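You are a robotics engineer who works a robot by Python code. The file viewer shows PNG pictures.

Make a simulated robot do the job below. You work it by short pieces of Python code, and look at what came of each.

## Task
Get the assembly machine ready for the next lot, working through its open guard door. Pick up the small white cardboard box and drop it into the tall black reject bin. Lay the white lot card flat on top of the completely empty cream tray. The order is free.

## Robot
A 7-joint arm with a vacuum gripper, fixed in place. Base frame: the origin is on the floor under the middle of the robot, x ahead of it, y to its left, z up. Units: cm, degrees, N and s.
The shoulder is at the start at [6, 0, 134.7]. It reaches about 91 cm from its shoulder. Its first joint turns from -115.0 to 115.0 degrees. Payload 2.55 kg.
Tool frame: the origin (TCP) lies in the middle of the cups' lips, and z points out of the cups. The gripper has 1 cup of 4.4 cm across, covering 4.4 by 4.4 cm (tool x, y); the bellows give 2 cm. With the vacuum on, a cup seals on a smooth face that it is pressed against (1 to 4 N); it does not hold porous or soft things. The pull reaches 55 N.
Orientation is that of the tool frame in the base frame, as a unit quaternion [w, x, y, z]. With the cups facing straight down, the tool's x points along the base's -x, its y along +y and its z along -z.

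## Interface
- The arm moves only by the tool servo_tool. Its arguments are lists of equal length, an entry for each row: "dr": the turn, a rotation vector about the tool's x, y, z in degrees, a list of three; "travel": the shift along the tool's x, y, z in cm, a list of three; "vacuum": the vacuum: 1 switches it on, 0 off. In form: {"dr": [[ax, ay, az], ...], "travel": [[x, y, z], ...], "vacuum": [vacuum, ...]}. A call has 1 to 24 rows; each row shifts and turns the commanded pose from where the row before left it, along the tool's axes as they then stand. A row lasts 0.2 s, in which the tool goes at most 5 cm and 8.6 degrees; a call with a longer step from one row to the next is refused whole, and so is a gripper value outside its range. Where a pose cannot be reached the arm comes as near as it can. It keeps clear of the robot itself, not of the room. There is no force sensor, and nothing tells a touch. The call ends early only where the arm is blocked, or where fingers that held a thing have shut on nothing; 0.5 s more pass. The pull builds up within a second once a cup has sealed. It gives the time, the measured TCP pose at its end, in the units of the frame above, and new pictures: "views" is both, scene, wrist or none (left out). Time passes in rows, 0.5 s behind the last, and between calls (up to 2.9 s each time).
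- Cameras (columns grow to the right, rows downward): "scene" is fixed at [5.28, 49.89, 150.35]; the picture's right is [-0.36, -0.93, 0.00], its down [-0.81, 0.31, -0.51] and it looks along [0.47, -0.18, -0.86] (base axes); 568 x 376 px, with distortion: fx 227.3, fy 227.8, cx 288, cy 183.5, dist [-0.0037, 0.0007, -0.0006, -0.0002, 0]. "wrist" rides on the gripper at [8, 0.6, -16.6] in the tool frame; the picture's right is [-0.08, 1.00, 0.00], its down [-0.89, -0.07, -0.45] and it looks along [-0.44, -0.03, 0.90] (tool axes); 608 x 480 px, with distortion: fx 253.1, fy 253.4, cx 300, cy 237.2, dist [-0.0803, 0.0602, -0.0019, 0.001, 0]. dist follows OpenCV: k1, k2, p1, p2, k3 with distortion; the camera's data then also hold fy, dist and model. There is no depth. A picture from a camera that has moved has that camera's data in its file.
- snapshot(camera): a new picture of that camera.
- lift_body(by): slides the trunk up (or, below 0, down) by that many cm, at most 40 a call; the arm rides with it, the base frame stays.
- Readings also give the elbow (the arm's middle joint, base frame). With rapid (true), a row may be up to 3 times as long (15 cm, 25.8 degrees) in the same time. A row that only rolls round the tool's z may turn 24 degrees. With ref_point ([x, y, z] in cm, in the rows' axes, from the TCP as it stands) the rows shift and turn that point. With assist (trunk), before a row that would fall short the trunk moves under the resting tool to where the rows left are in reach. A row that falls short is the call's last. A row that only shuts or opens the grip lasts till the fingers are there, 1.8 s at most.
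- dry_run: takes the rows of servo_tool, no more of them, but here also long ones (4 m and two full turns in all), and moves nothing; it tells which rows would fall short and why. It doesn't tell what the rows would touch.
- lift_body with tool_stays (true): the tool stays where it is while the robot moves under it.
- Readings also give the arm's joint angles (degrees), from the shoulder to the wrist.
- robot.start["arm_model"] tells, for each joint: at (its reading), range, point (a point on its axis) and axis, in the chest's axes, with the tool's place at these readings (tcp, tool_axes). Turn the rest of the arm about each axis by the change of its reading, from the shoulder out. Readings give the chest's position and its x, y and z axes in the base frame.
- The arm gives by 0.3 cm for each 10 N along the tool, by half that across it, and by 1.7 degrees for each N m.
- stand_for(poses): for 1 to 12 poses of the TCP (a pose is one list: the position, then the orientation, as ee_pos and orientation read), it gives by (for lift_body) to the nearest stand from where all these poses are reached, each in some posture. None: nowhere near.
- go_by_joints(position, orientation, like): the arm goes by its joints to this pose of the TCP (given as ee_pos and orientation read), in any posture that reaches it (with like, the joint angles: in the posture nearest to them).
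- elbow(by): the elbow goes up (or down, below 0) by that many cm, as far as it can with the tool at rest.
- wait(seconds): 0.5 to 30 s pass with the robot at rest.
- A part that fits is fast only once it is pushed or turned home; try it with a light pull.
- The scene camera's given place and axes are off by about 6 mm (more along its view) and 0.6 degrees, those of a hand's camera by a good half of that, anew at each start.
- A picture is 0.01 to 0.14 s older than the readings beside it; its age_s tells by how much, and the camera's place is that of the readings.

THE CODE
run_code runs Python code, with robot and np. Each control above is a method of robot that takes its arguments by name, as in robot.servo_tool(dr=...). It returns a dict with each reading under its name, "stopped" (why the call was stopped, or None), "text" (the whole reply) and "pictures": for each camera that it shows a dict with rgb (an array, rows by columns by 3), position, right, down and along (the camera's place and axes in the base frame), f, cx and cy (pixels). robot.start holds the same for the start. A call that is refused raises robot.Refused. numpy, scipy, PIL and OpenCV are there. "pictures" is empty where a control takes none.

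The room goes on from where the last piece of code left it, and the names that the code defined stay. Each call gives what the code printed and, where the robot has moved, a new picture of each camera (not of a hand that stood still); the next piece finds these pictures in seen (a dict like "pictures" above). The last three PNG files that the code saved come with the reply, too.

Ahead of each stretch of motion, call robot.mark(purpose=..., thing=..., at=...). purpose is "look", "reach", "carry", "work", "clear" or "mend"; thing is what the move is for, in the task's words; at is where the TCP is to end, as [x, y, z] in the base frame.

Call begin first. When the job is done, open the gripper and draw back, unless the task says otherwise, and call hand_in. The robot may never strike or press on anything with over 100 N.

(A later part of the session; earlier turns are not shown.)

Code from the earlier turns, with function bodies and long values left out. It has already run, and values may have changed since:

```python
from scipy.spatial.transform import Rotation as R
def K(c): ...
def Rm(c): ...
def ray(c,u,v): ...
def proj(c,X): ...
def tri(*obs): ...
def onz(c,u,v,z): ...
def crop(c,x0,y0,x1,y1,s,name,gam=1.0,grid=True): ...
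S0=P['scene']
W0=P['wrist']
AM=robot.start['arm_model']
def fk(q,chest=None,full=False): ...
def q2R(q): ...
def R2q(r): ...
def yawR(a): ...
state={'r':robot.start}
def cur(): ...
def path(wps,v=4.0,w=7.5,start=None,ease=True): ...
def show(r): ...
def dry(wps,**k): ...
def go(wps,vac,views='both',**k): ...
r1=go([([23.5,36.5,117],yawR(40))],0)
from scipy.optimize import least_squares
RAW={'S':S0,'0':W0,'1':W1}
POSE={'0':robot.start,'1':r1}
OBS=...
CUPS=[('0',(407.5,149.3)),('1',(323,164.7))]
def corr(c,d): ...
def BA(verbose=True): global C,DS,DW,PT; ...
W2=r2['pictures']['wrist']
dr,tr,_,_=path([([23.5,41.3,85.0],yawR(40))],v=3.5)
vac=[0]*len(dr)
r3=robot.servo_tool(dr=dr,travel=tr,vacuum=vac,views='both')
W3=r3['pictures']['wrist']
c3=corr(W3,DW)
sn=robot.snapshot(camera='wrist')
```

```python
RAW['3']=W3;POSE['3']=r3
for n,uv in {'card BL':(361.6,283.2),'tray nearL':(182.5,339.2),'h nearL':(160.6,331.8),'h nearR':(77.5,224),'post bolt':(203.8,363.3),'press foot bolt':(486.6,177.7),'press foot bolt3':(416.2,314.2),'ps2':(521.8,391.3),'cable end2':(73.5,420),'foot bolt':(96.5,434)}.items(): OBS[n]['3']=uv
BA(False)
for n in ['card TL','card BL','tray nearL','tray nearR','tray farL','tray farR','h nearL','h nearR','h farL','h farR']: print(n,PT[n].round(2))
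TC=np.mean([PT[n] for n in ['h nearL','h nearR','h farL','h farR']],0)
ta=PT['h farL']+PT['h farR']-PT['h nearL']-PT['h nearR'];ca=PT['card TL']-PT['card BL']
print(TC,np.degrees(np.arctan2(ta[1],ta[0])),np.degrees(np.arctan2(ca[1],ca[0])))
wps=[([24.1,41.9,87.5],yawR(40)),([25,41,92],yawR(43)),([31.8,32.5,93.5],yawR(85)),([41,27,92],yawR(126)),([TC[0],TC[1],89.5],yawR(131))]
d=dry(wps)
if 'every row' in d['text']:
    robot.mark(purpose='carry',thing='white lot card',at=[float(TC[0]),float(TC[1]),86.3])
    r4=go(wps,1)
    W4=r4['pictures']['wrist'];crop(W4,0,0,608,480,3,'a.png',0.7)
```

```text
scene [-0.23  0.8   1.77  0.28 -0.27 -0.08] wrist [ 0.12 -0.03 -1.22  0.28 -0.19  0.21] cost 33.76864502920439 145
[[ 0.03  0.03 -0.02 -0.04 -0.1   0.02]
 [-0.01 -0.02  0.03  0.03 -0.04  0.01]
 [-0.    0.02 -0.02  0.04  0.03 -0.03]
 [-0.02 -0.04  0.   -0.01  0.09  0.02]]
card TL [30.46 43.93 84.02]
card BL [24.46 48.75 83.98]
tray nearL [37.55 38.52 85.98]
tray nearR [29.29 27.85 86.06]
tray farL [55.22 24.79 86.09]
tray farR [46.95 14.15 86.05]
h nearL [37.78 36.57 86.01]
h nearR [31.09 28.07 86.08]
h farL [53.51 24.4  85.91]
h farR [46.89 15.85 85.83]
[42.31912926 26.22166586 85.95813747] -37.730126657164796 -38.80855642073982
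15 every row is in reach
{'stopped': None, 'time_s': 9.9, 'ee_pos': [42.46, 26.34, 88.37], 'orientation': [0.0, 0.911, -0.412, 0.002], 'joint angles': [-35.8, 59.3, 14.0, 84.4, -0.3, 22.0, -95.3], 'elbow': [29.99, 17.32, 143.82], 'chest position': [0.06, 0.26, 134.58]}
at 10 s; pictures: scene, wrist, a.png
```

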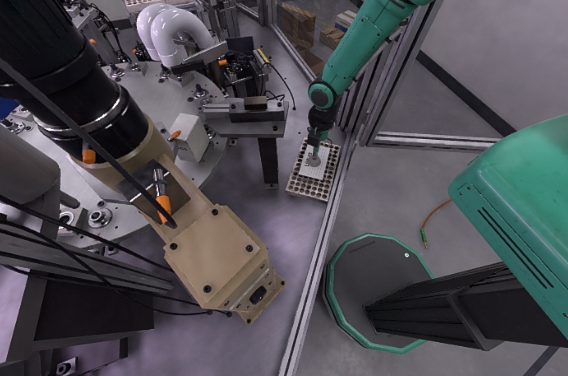

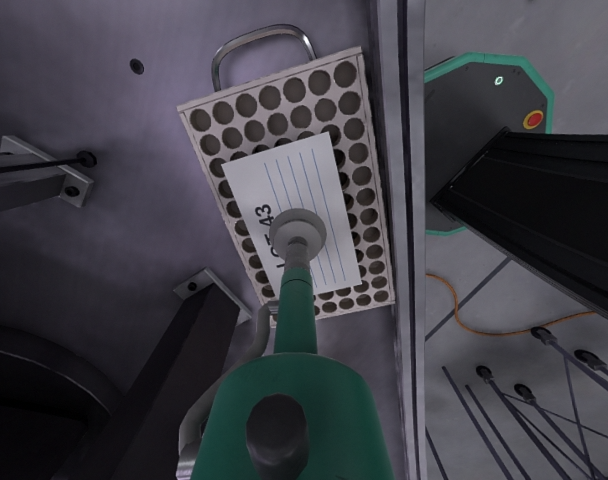

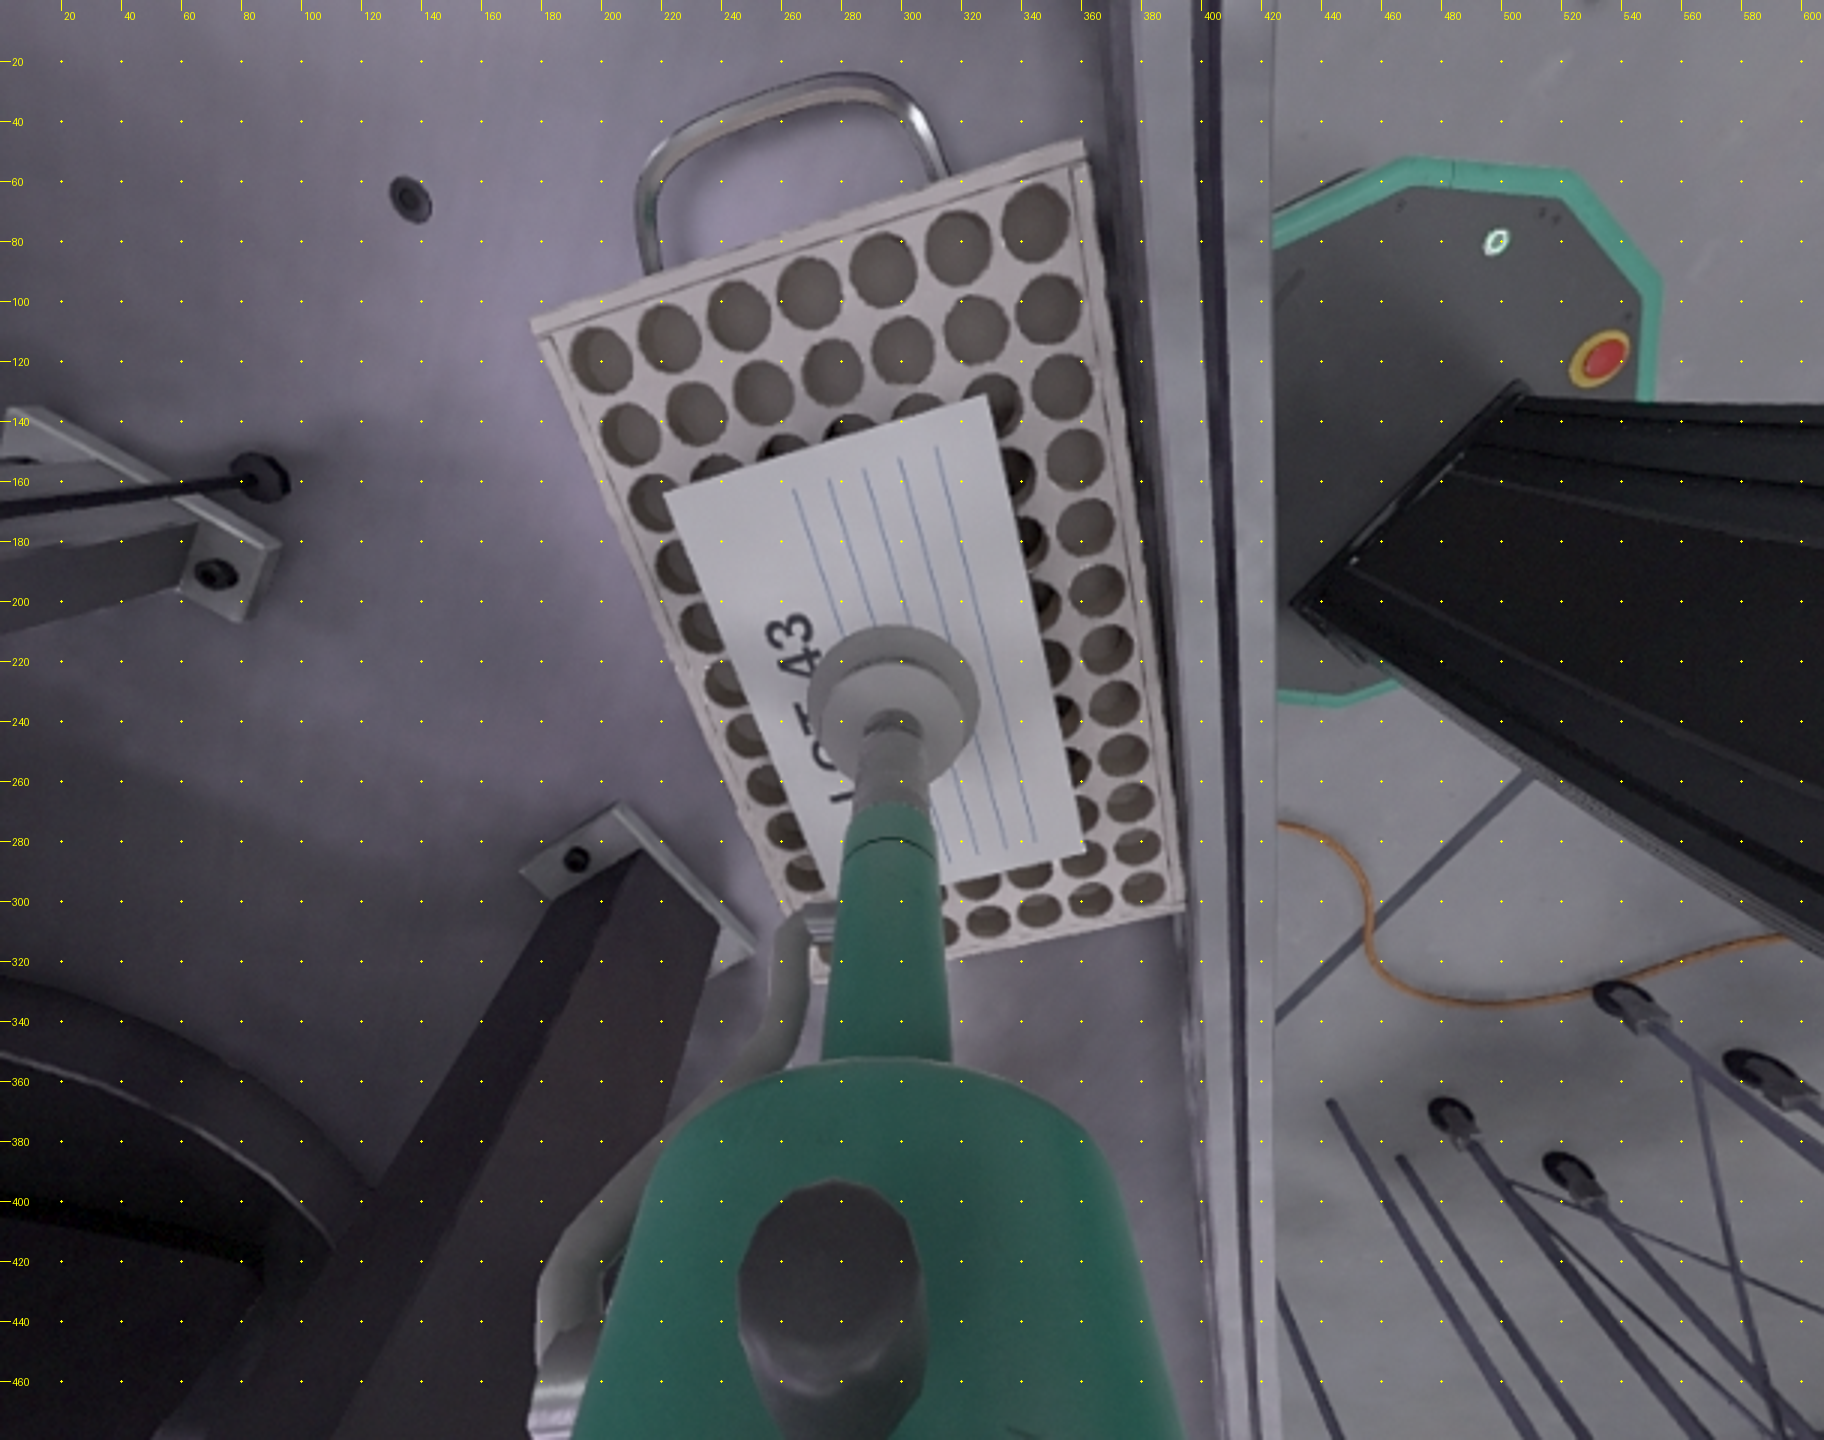

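```python
RAW['4']=W4;POSE['4']=r4
for n,uv in {'h farL':(200.2,119.7),'h farR':(344.6,73.8),'h nearR':(380.5,295.8),'table hole1':(136.5,66.2),'cable end2':(86.5,158.5),'foot bolt':(71.5,191),'tray nearR':(394.7,302.8),'tray nearL':(271,327.8),'tray farL':(176,106.3),'tray farR':(360.8,45.5)}.items(): OBS[n]['4']=uv
OBS['box top near L']={'0':(535.7,337),'S':(165.5,136)}
del OBS['box top near L']
OBS['slide end']={'S':(202.7,111.5),'0':(465.5,356.5)}
OBS['blk topL']={'S':(228.8,112.7),'0':(442,349)}
OBS['blk topR']={'S':(283.2,110.5),'0':(372.5,338.8),'1':(212.5,334)}
OBS['brassTL']={'S':(244,104.5),'0':(424.8,357.3)}
OBS['brassTR']={'S':(266.2,103.3),'0':(395,353.5)}
OBS['brassFR']={'S':(265.8,95.3),'0':(389.5,364.5)}
BA(False)
for n in ['card BL','tray nearL','tray nearR','tray farL','tray farR','h farL','box top near R','box top far R','box top far L','box bot near R','slide end','blk topL','blk topR','brassTL','brassTR','brassFR','plate near c','binFL','binFR']: print(n,PT[n].round(2),{k:round(float(np.linalg.norm(proj(C[k],PT[n])[0]-uv)),1) for k,uv in OBS[n].items()})
e=PT['box top far R']-PT['box top near R'];e[2]=0;print(np.linalg.norm(e));V=e/np.linalg.norm(e);U=np.array([-V[1],V[0],0]);F0=(PT['box top far R']+PT['box top near R'])/2;F0[2]=0
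print('az',np.degrees(np.arctan2(U[1],U[0])),F0)
def bf(X): X=np.array(X)-F0;return np.array([X@U,X@V,X[2]]).round(2)
for n in ['box top near R','box top far R','box top far L','box bot near R','slide end','blk topL','blk topR','brassTL','brassTR','plate near c','plate bolt','orange tip','pt2']: print(n,bf(PT[n]))
print('nearL',bf(onz(C['0'],535.7,337,113.6)))
print('plate',[bf(onz(C['S'],*uv,110.4)) for uv in [(220,133.5),(207,122.5),(199,115)]],[bf(onz(C['0'],*uv,110.4)) for uv in [(453.5,323.5),(461,340)]])
crop(S0,150,95,240,175,16,'a.png',0.8)
crop(W0,430,280,590,380,11,'b.png',0.8)
crop(S0,0,0,200,220,7,'c.png',0.5)
```

```text
scene [-0.35  0.77  1.72  0.31 -0.49 -0.21] wrist [ 0.16 -0.05 -1.32  0.22 -0.06  0.05] cost 39.33207091051075 173
[[ 0.03  0.04 -0.01 -0.04 -0.09  0.01]
 [-0.   -0.01  0.04  0.01 -0.07 -0.02]
 [ 0.    0.02 -0.03  0.02  0.04 -0.04]
 [-0.01 -0.06 -0.    0.02  0.11  0.01]
 [-0.02 -0.   -0.02  0.    0.01  0.04]]
card BL [24.4  48.67 84.08] {'S': 0.1, '0': 0.3, '1': 0.1, '2': 0.1, '3': 0.1}
tray nearL [37.43 38.4  86.08] {'S': 0.3, '0': 0.2, '1': 0.0, '2': 0.1, '3': 0.1, '4': 0.0}
tray nearR [29.16 27.75 86.12] {'S': 0.4, '0': 0.3, '1': 0.2, '4': 0.0}
tray farL [55.07 24.55 86.11] {'S': 0.5, '1': 0.1, '2': 0.9, '4': 0.2}
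tray farR [46.81 13.94 86.05] {'S': 0.2, '0': 0.3, '1': 0.1, '4': 0.1}
h farL [53.22 24.28 86.11] {'S': 0.3, '1': 0.1, '2': 0.1, '4': 0.1}
box top near R [ 40.83  58.04 113.87] {'S': 0.7, '0': 0.5}
box top far R [ 46.81  54.47 113.48] {'S': 0.1, '0': 0.1}
box top far L [ 49.15  57.92 113.64] {'S': 0.1, '0': 0.1}
box bot near R [ 40.92  58.11 105.85] {'S': 0.5, '0': 0.3, '1': 0.4}
slide end [ 49.19  53.44 112.32] {'S': 0.2, '0': 0.2}
blk topL [ 45.33  48.15 113.53] {'S': 0.3, '0': 0.2}
blk topR [ 42.1   36.82 113.28] {'S': 0.0, '0': 0.0, '1': 0.0}
brassTL [ 44.86  44.63 115.12] {'S': 0.1, '0': 0.1}
brassTR [ 43.9   40.03 114.81] {'S': 0.1, '0': 0.1}
brassFR [ 46.2   39.34 114.98] {'S': 0.3, '0': 0.2}
plate near c [ 38.27  38.32 110.49] {'S': 0.2, '0': 0.4, '1': 0.4}
binFL [ 92.35  40.01 104.61] {'S': 0.5, '1': 0.2}
binFR [ 91.57  30.29 104.02] {'S': 0.2, '1': 0.1}
6.964033421269321
az 59.14532053522286 [43.82227461 56.25094172  0.        ]
box top near R [ -0.    -3.48 113.87]
box top far R [ -0.     3.48 113.48]
box top far L [  4.17   3.71 113.64]
box bot near R [  0.11  -3.45 105.85]
slide end [  0.34   6.05 112.32]
blk topL [ -6.18   5.45 113.53]
blk topR [-17.56   8.49 113.28]
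brassTL [ -9.44   6.85 115.12]
brassTR [-13.89   8.39 114.81]
plate near c [-18.24   4.43 110.49]
plate bolt [-16.11   5.49 110.76]
orange tip [ -0.96  -4.49 117.5 ]
pt2 [-13.53 -19.69 120.89]
nearL [  4.55  -3.17 113.6 ]
plate [array([ -4.46,   2.11, 110.4 ]), array([ -0.5 ,   4.79, 110.4 ]), array([  2.15,   6.76, 110.4 ])] [array([ -4.64,   2.01, 110.4 ]), array([ -0.66,   4.48, 110.4 ])]
at 10 s; pictures: a.png, b.png, c.png
```

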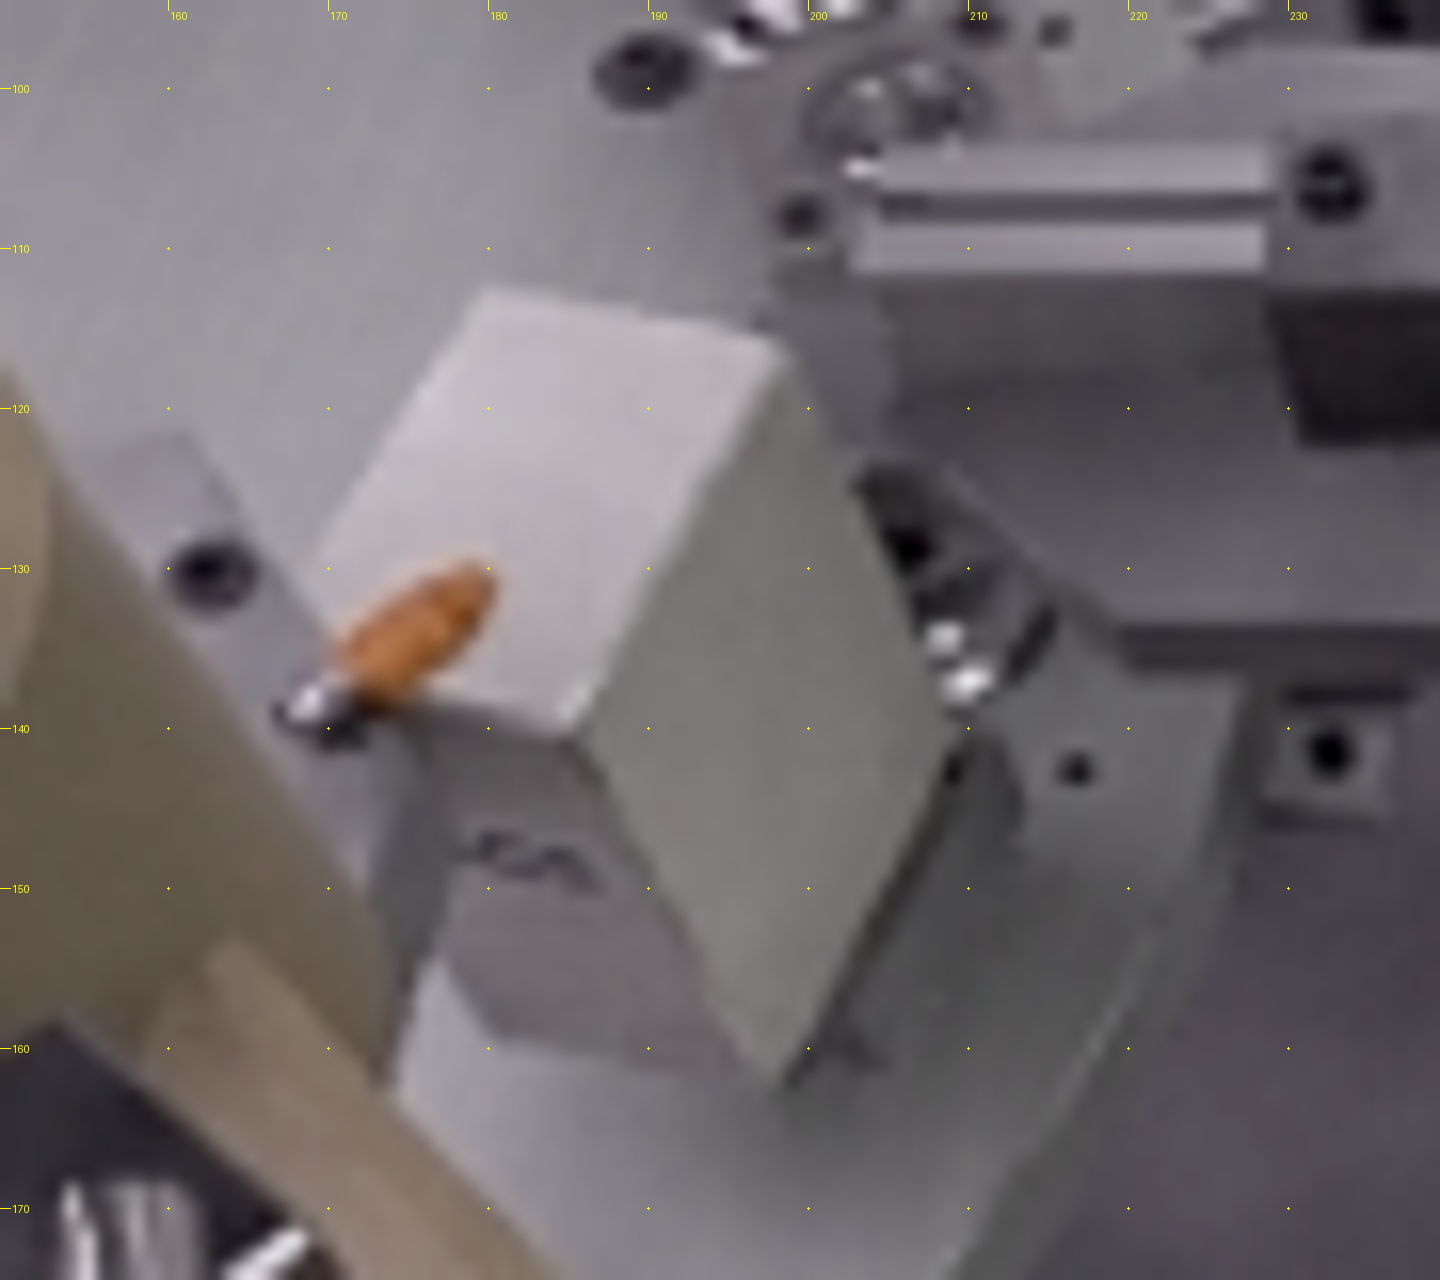

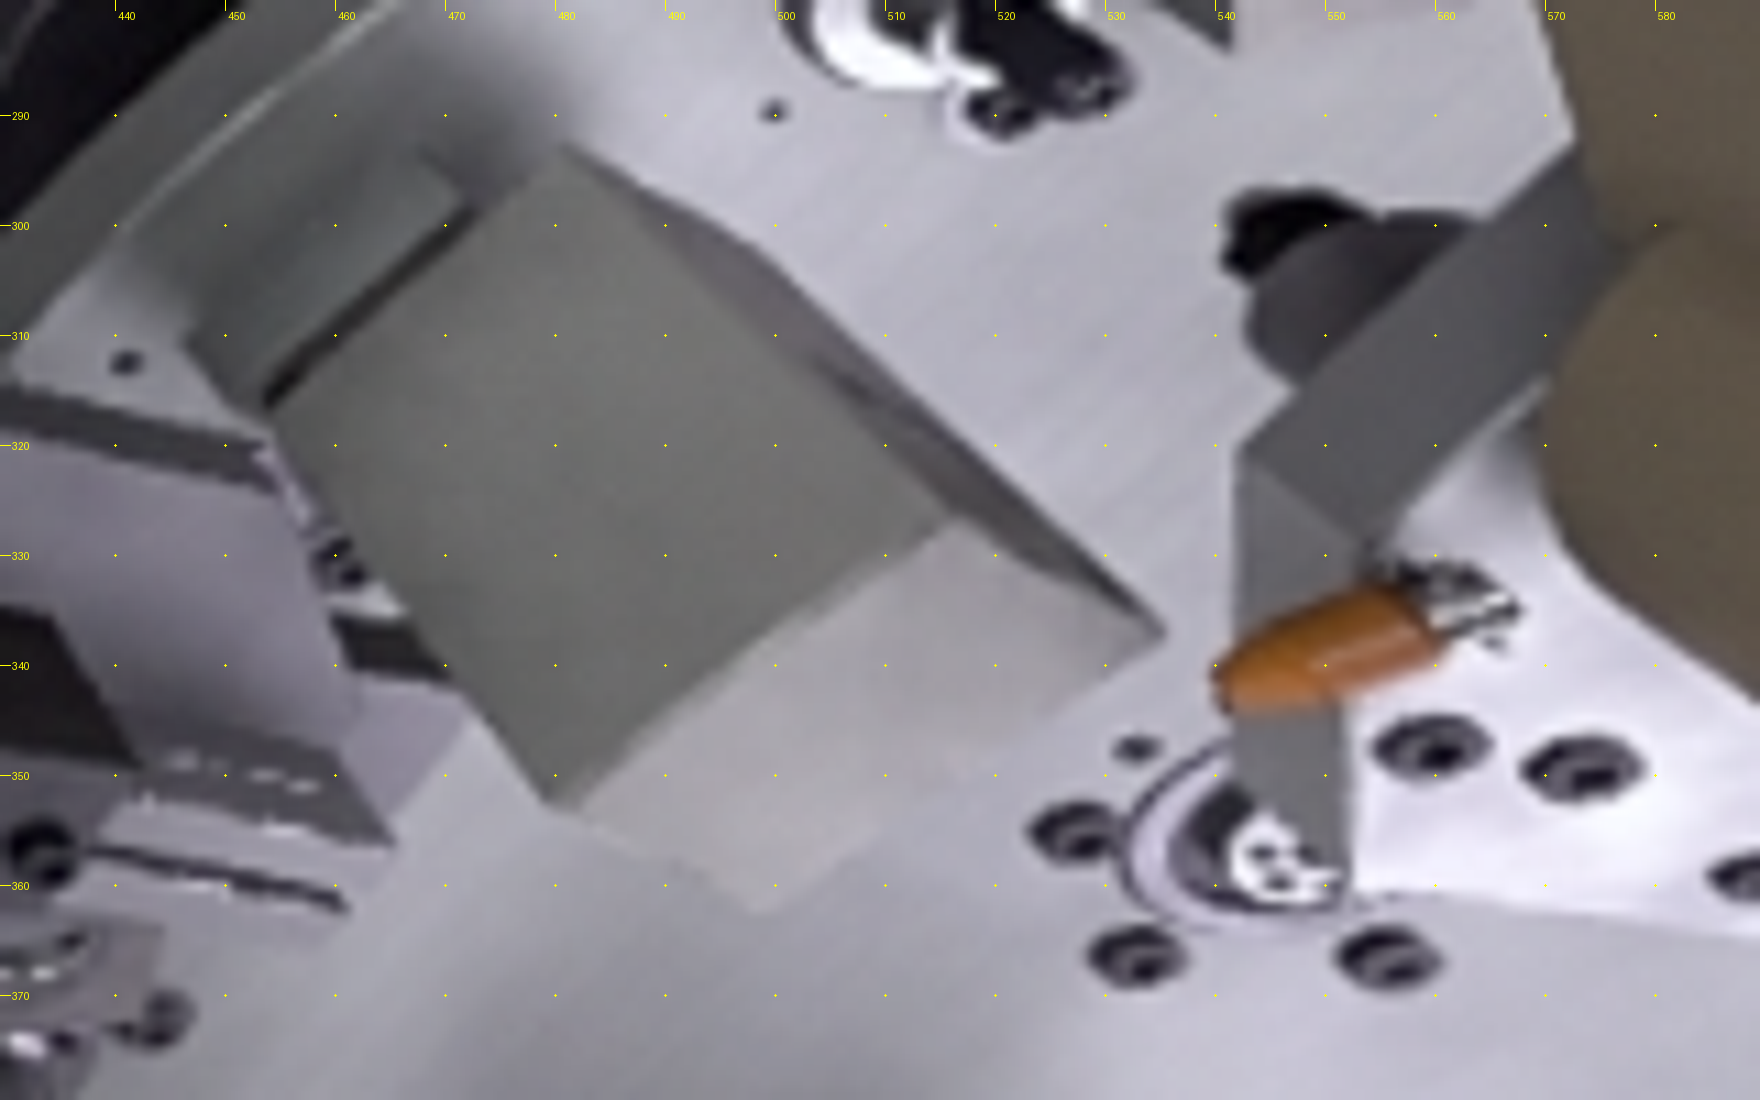

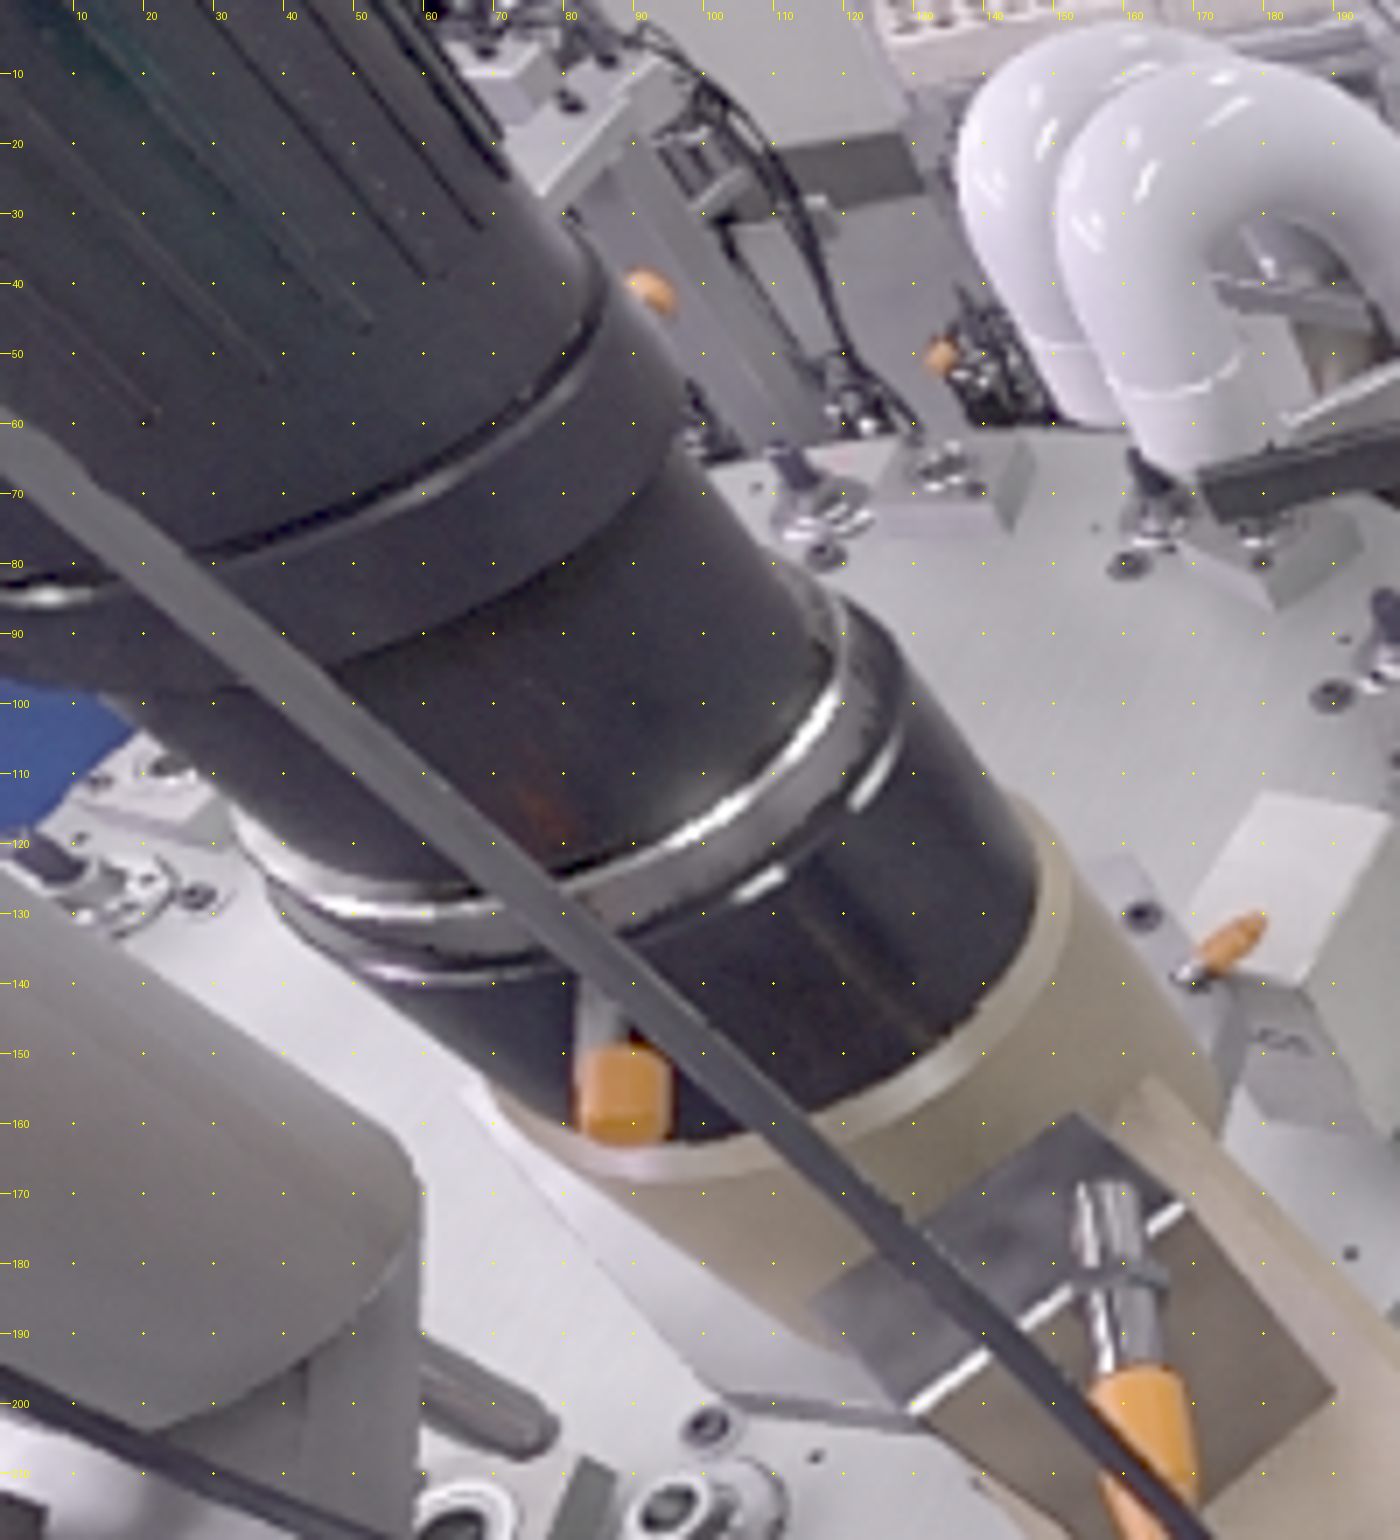

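```python
def Rt(a,t,q7):
    ar=np.radians(a);left=np.array([-np.sin(ar),np.cos(ar),0])
    return R.from_rotvec(-left*np.radians(t))*yawR(a-q7)
BT=F0+2.15*U+np.array([0,0,113.7]);print(BT)
def dry1(wps):
    p,r=cur();dr=[];tr=[]
    for P_,R_ in wps:
        tr.append(list(map(float,r.inv().apply(np.array(P_)-p))));dr.append(list(map(float,(r.inv()*R_).as_rotvec(degrees=True))));p,r=np.array(P_,float),R_
    return robot.dry_run(dr=dr,travel=tr,vacuum=[1]*len(dr))['text']
for dz in (0,7):
  for t in (12,13,14,15,16,18):
    print(dz,t,dry1([([42.4,26.3,118-dz],yawR(131)),(BT-[0,0,dz],Rt(57,t,-90))]))
from scipy.optimize import minimize
f=lambda x:-np.hypot(*(fk([-57,x[0],x[1],x[2],0,0,0])[0][5][:2]-[5.85,0]))
s=minimize(f,[80,0,10],bounds=[(-18,155),(-26,95),(2,147)]);print(s.x,s.fun)
```

```text
[ 44.9249287   58.09665404 113.7       ]
0 12 would fall short: row 2 (row 2: joint 3, 6 at its end (1 is at the shoulder); short by 15.1 cm and 10.0 degrees; no clear posture reaches the last pose from here; it does with the tool turned by [13.0, -8.0, 0.0] degrees about the base axes; with assist the robot looks for a place from which the rows are in reach)
0 13 would fall short: row 2 (row 2: joint 3, 6 at its end (1 is at the shoulder); short by 12.8 cm and 8.0 degrees; no clear posture reaches the last pose from here; it does with the tool turned by [13.0, -8.0, 0.0] degrees about the base axes; with assist the robot looks for a place from which the rows are in reach)
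0 14 would fall short: row 2 (row 2: joint 6 at its end (1 is at the shoulder); short by 11.6 cm and 7.0 degrees; no clear posture reaches the last pose from here; it does with the tool turned by [13.0, -8.0, 0.0] degrees about the base axes; with assist the robot looks for a place from which the rows are in reach)
0 15 would fall short: row 2 (row 2: joint 3, 6 at its end (1 is at the shoulder); short by 7.0 cm and 4.0 degrees; no clear posture reaches the last pose from here; it does with the tool turned by [13.0, -8.0, 0.0] degrees about the base axes; with assist the robot looks for a place from which the rows are in reach)
0 16 would fall short: row 2 (row 2: joint 3, 6 at its end (1 is at the shoulder); short by 4.8 cm and 3.0 degrees; no clear posture reaches the last pose from here; it does with the tool turned by [13.0, -8.0, 0.0] degrees about the base axes; with assist the robot looks for a place from which the rows are in reach)
0 18 would fall short: row 2 (row 2: joint 6 at its end (1 is at the shoulder); short by 1.1 cm and 1.0 degrees; the last pose is in reach with the trunk moved by 5.0 cm; with assist the robot looks for a place from which the rows are in reach)
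7 12 would fall short: row 2 (row 2: joint 6 at its end (1 is at the shoulder); short by 5.9 cm and 4.0 degrees; no clear posture reaches the last pose from here; it does with the tool turned by [13.0, -8.0, 0.0] degrees about the base axes; with assist the robot looks for a place from which the rows are in reach)
7 13 would fall short: row 2 (row 2: joint 6 at its end (1 is at the shoulder); short by 4.4 cm and 3.0 degrees; no clear posture reaches the last pose from here; it does with the tool turned by [13.0, -8.0, 0.0] degrees about the base axes; with assist the robot looks for a place from which the rows are in reach)
7 14 would fall short: row 2 (row 2: joint 3, 6 at its end (1 is at the shoulder); short by 2.5 cm and 1.0 degrees; no clear posture reaches the last pose from here; it does with the tool turned by [13.0, -8.0, 0.0] degrees about the base axes; with assist the robot looks for a place from which the rows are in reach)
7 15 would fall short: row 2 (row 2: joint 6 at its end (1 is at the shoulder); short by 1.5 cm and 1.0 degrees; no clear posture reaches the last pose from here; it does with the tool turned by [13.0, -8.0, 0.0] degrees about the base axes; with assist the robot looks for a place from which the rows are in reach)
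7 16 every row is in reach
7 18 every row is in reach
[ 89.97394005 -12.81329861  19.2762469 ] -63.56891873921068
at 10 s; pictures: scene, wrist
```

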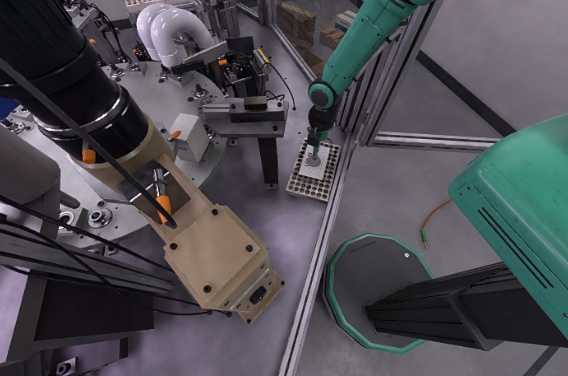

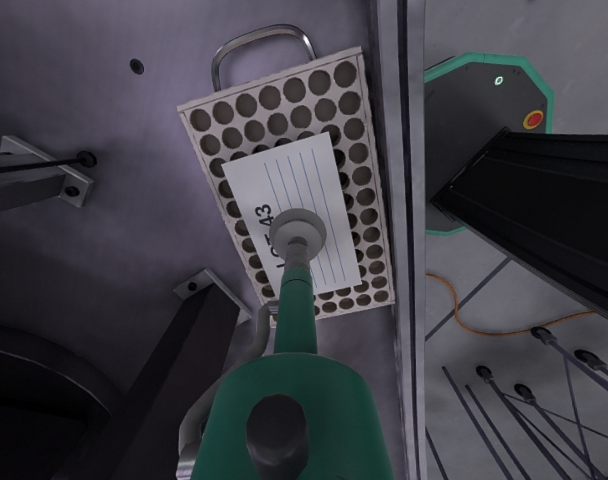

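```python
TC=np.mean([PT[n] for n in ['tray nearL','tray nearR','tray farL','tray farR']],0);print(TC)
robot.mark(purpose='carry',thing='white lot card',at=[42.2,26.2,86.1])
p,r=cur();d=r.inv().apply(np.array([42.2,26.2,86.1])-p)
tr=[list(map(float,d*k)) for k in (0.5,0.35,0.15)]
r5=robot.servo_tool(dr=[[0,0,0]]*3,travel=tr,vacuum=[1]*3,views='none');state['r']=r5;show(r5)
robot.mark(purpose='clear',thing='white lot card',at=[42.2,26.2,97])
r5=robot.servo_tool(dr=[[0,0,0]]*5,travel=[[0,0,0]]*3+[[0,0,-0.6],[0,0,-1.4]],vacuum=[0]*5,views='none');show(r5)
r6=robot.lift_body(by=9.0);state['r']=r6;print(r6['text'])
for t in (14,14.5,15,15.5,16):
    print(t,dry1([([42.4,26.3,118],yawR(131)),(BT,Rt(57,t,-90))]))
```

```text
[42.11739193 26.1611235  86.08967602]
{'stopped': None, 'time_s': 10.8, 'ee_pos': [42.23, 26.32, 86.2], 'orientation': [0.0, 0.911, -0.411, 0.001], 'joint angles': [-35.9, 62.6, 14.6, 82.2, -0.1, 20.6, -95.4], 'elbow': [30.35, 17.7, 141.99], 'chest position': [0.08, 0.26, 134.58]}
{'stopped': None, 'time_s': 12.5, 'ee_pos': [42.29, 26.18, 88.03], 'orientation': [0.0, 0.911, -0.412, 0.001], 'joint angles': [-35.8, 59.4, 14.6, 84.5, -0.2, 21.4, -95.4], 'elbow': [29.94, 17.25, 143.84], 'chest position': [0.1, 0.29, 134.7]}
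time_s: 14.2
ee_pos: [42.4, 26.25, 97.06]
orientation: [0.001, 0.911, -0.412, 0.001]
joint angles: [-35.7, 62.2, 8.6, 88.2, -0.1, 20.9, -95.5]
elbow: [30.34, 17.43, 152.66]
trunk travel left (down, up): [-98.9, 0.1]
chest position: [0.15, 0.32, 143.52]
chest axes: [[1.0, 0.0, -0.0011], [0.0, 1.0, -0.0024], [0.0011, 0.0024, 1.0]]
14 would fall short: row 2 (row 2: joint 6 at its end (1 is at the shoulder); short by 1.5 cm and 1.0 degrees; no clear posture reaches the last pose from here; it does with the tool turned by [13.0, -8.0, 0.0] degrees about the base axes; with assist the robot looks for a place from which the rows are in reach)
14.5 would fall short: row 2 (row 2: joint 6 at its end (1 is at the shoulder); short by 0.8 cm and 0.0 degrees; no clear posture reaches the last pose from here; it does with the tool turned by [13.0, -8.0, 0.0] degrees about the base axes; with assist the robot looks for a place from which the rows are in reach)
15 every row is in reach
15.5 every row is in reach
16 every row is in reach
at 14 s; pictures: scene, wrist
```

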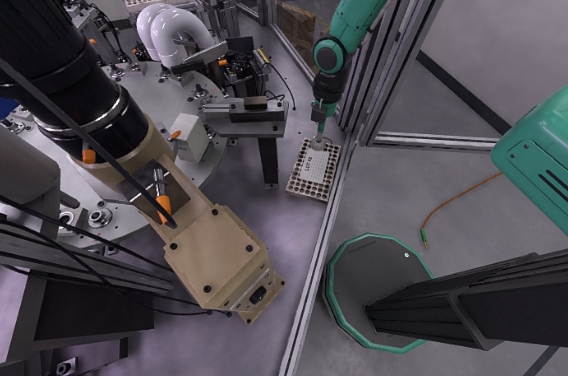

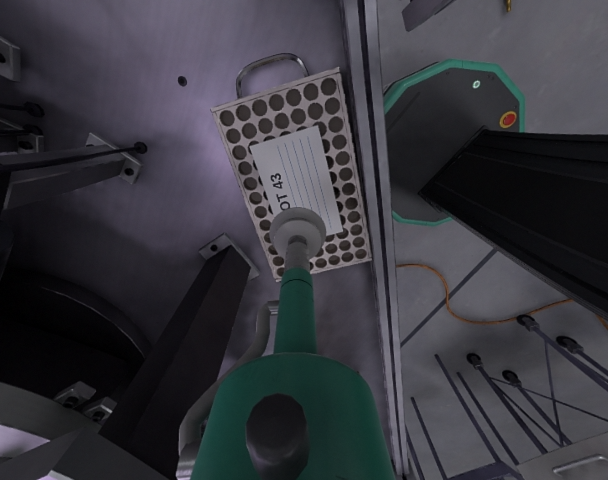

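```python
p0,R0=np.array(POSE['0']['ee_pos']),q2R(POSE['0']['orientation'])
def camat(p,r):
    c=dict(C['0']);T=r*R0.inv()
    c['position']=np.array(p)+T.apply(C['0']['position']-p0)
    for k in ('right','down','along'): c[k]=T.apply(C['0'][k])
    return c
wps=[([42.6,26.4,108],Rt(36,5,-88)),([44,28.5,119],Rt(37,20,-72)),([46,35,123.5],Rt(41,28,-60))]
print(proj(camat(*wps[-1]),[[92,40,104],[92,30,104],[80,30,104],BT]))
d=dry(wps)
if 'every row' in d['text']:
    robot.mark(purpose='reach',thing='small white cardboard box',at=[44.9,58.1,113.7])
    r7=go(wps,0)
    W7=r7['pictures']['wrist'];crop(W7,0,0,608,480,3,'a.png',0.6)
```

```text
[[115.65679374 116.29535333]
 [ 81.09665209  46.84733366]
 [142.33919714  60.72972224]
 [320.39622962 297.5470912 ]]
9 every row is in reach
{'stopped': 'stopped in row 7: the arm was blocked; the commanded pose is now the measured one', 'time_s': 15.8, 'ee_pos': [42.86, 26.98, 113.21], 'orientation': [-0.097, 0.85, -0.517, 0.031], 'joint angles': [-35.3, 33.0, 8.9, 109.5, 4.2, 16.8, -86.0], 'elbow': [23.6, 12.31, 165.99], 'chest position': [0.1, 0.27, 143.62]}
at 16 s; pictures: scene, wrist, a.png
```

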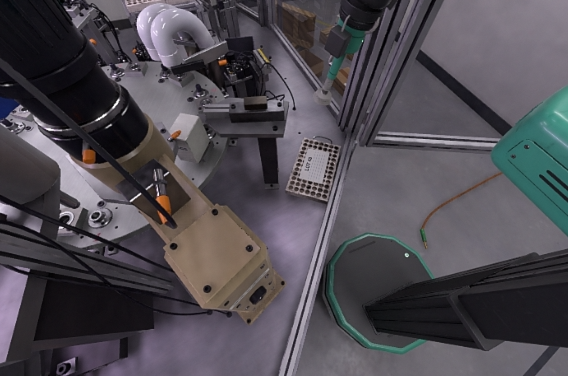

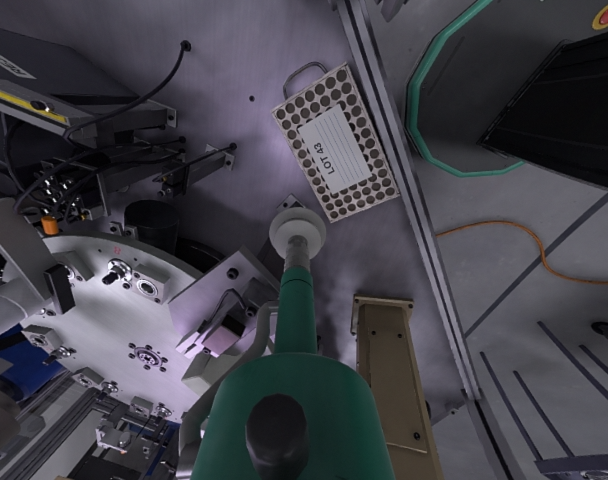

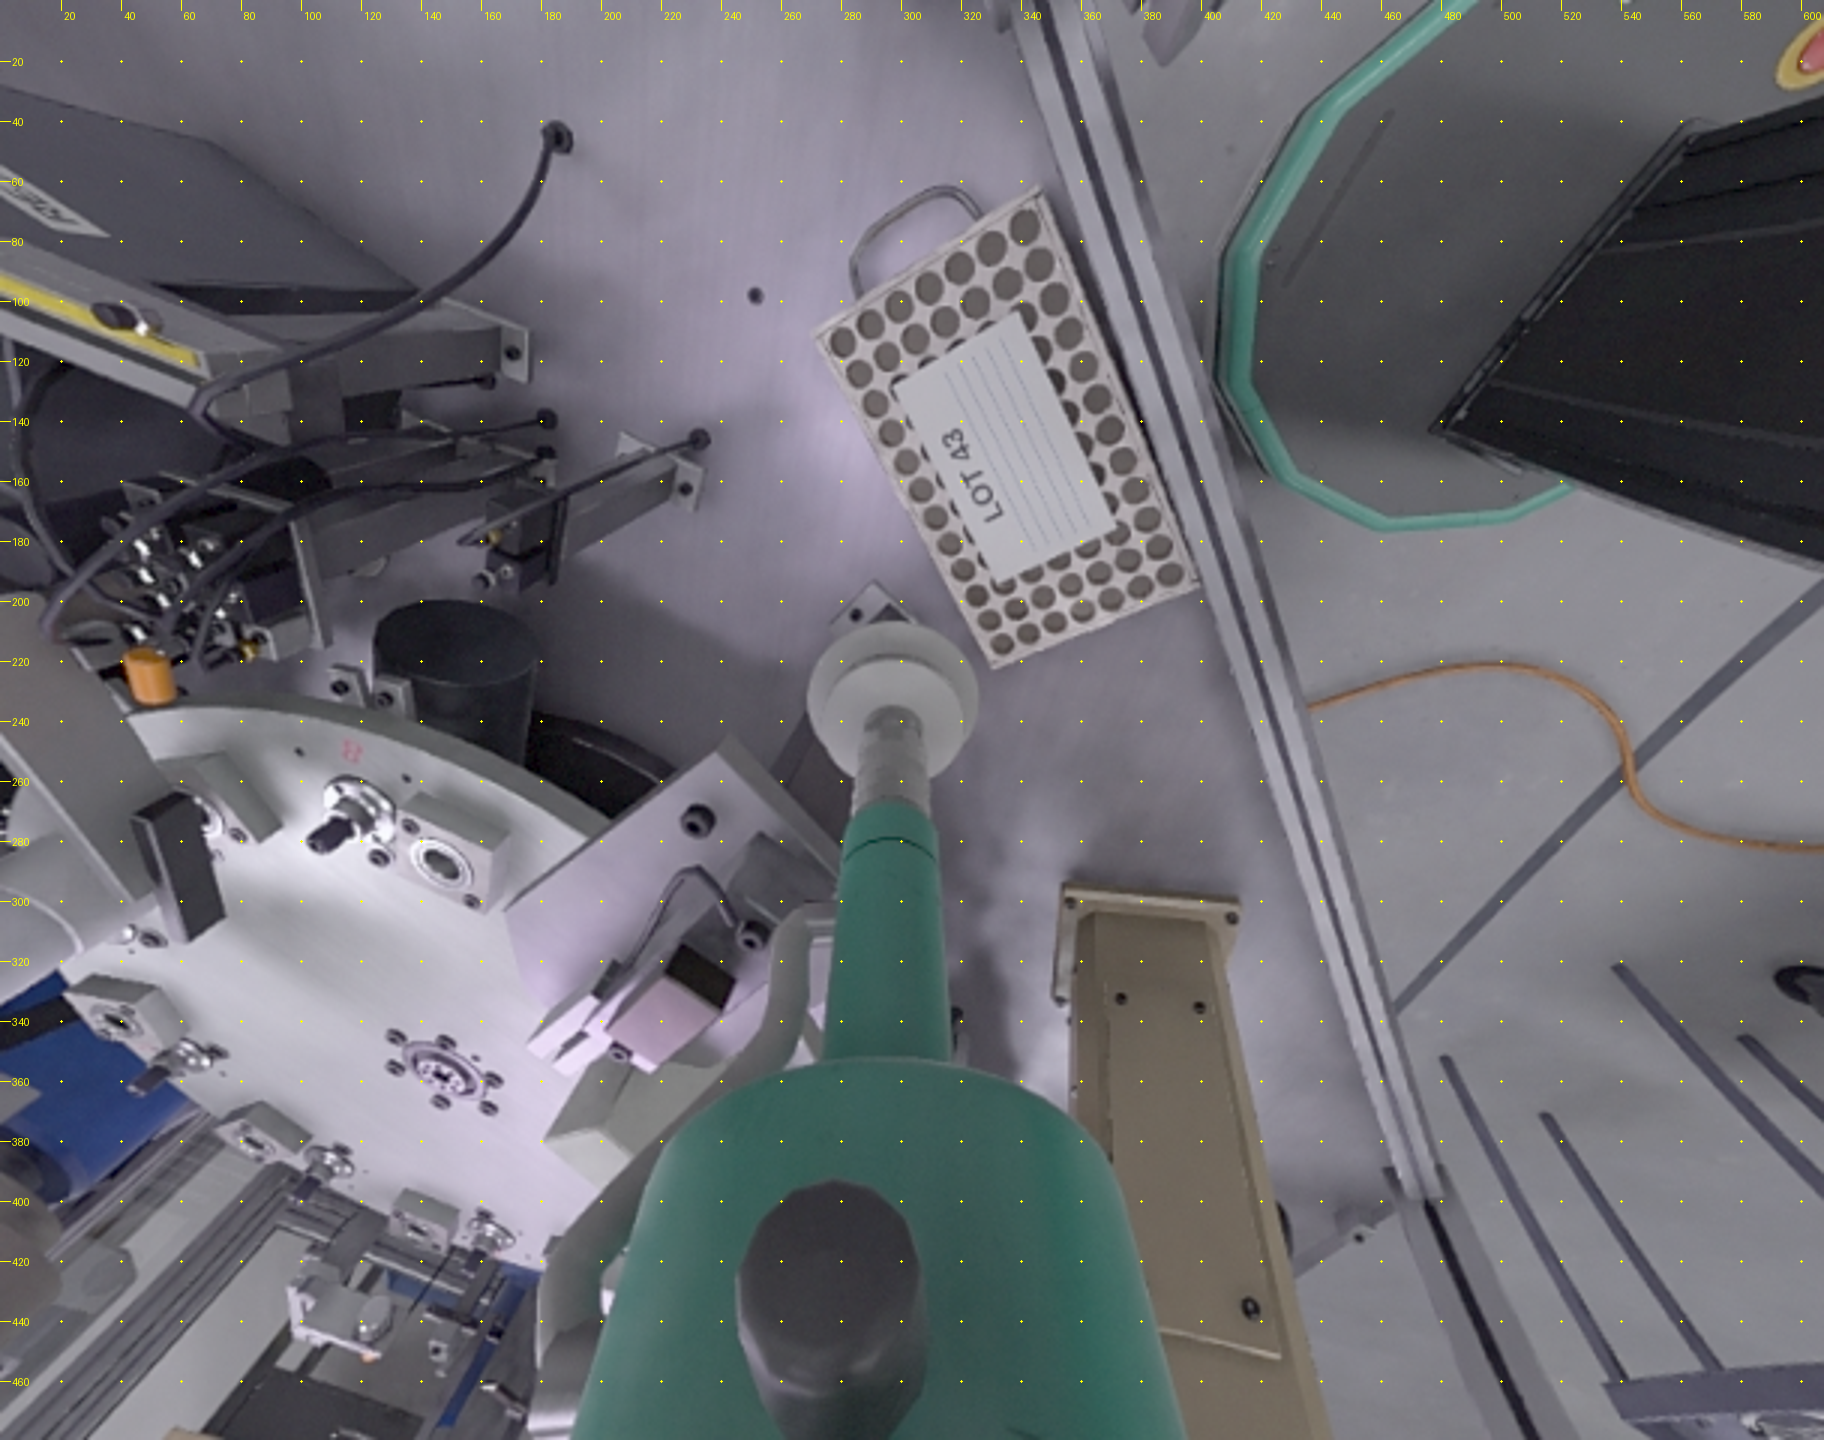

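```python
print(r7['text'])
dr,tr,pp,rr=path(wps,start=(np.array(r6['ee_pos']),q2R(r6['orientation'])))
LIM=np.array(AM['range'])
def ik(p,r,q0,chest,q3=None,w3=1.0):
    def f(q):
        _,t,T=fk(q,chest);return np.r_[t-p,(R.from_matrix(T)*r.inv()).as_rotvec(degrees=True)*0.5,w3*0.01*(q[2]-(q0[2] if q3 is None else q3))]
    s=least_squares(f,np.clip(q0,LIM[:,0]+.01,LIM[:,1]-.01),bounds=(LIM[:,0],LIM[:,1]));return s.x,np.linalg.norm(s.fun[:6])
DN=np.array([.617,.787,0])
def dz(q,ch):
    P_=fk(q,ch)[0];return [(round(float(P_[i]@DN),1),round(float(P_[i][2]),1)) for i in (3,4,5)]
q=np.array(r6['joint angles'])
for i in range(len(pp)):
    q,e=ik(pp[i],rr[i],q,r7['chest position'],9);print(i,pp[i].round(1),q.round(0),round(e,2),dz(q,r7['chest position']))
for nm,r_ in [('start',robot.start),('r1',r1),('r7',r7)]: print(nm,dz(r_['joint angles'],r_['chest position']))
S7=r7['pictures']['scene'];crop(S7,260,0,480,160,7,'a.png',0.6)
crop(W7,0,0,260,260,7,'b.png',0.5)
```

```text
time_s: 15.8
ee_pos: [42.86, 26.98, 113.21]
orientation: [-0.097, 0.85, -0.517, 0.031]
joint angles: [-35.3, 33.0, 8.9, 109.5, 4.2, 16.8, -86.0]
elbow: [23.6, 12.31, 165.99]
joints allow a turn about the tool's z of: [260.0, -80.0]
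trunk travel left (down, up): [-98.8, 0.2]
chest position: [0.1, 0.27, 143.62]
chest axes: [[1.0, 0.0, -0.0006], [0.0, 1.0, -0.0021], [0.0006, 0.0021, 1.0]]
stopped in row 7: the arm was blocked; the commanded pose is now the measured one
0 [42.4 26.2 97.1] [-36.  62.   9.  87.  -0.  21. -95.] 0.0 [(32.6, 152.5), (39.3, 144.4), (46.9, 124.4)]
1 [42.4 26.3 99. ] [-36.  59.   9.  90.  -0.  21. -94.] 0.0 [(32.0, 154.3), (38.8, 146.2), (46.5, 126.3)]
2 [ 42.5  26.3 102.8] [-36.  52.   9.  96.   0.  21. -92.] 0.0 [(30.6, 157.7), (37.6, 149.8), (45.7, 130.1)]
3 [ 42.6  26.4 106.6] [-36.  46.   9. 100.   0.  21. -89.] 0.0 [(28.9, 160.8), (36.1, 153.2), (45.0, 133.8)]
4 [ 42.7  26.6 110.4] [-36.  38.   9. 105.   1.  19. -86.] 0.0 [(26.6, 163.9), (34.1, 156.6), (43.5, 137.4)]
5 [ 43.2  27.1 114.4] [-36.  31.   9. 110.   3.  16. -82.] 0.0 [(24.0, 166.8), (31.7, 159.7), (41.9, 141.0)]
6 [ 43.8  28.1 118. ] [-37.  25.   9. 113.   1.  14. -76.] 0.0 [(21.7, 168.8), (29.8, 162.1), (40.9, 143.9)]
7 [ 44.5  29.7 120.6] [-38.  22.   9. 114.   2.  13. -71.] 0.0 [(20.4, 169.8), (28.8, 163.5), (40.7, 145.9)]
8 [ 45.5  33.  122.7] [-40.  22.   9. 111.   1.  12. -64.] 0.0 [(20.4, 169.8), (29.3, 164.1), (42.3, 147.2)]
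9 [ 46.   35.  123.5] [-41.  22.   9. 109.  -1.  12. -59.] 0.0 [(20.8, 169.6), (29.8, 164.1), (43.3, 147.6)]
start [(5.4, 166.2), (15.4, 163.1), (32.2, 150.4)]
r1 [(17.9, 162.8), (27.6, 158.6), (43.2, 144.3)]
r7 [(24.6, 166.1), (32.2, 158.9), (42.1, 140.0)]
at 16 s; pictures: a.png, b.png
```

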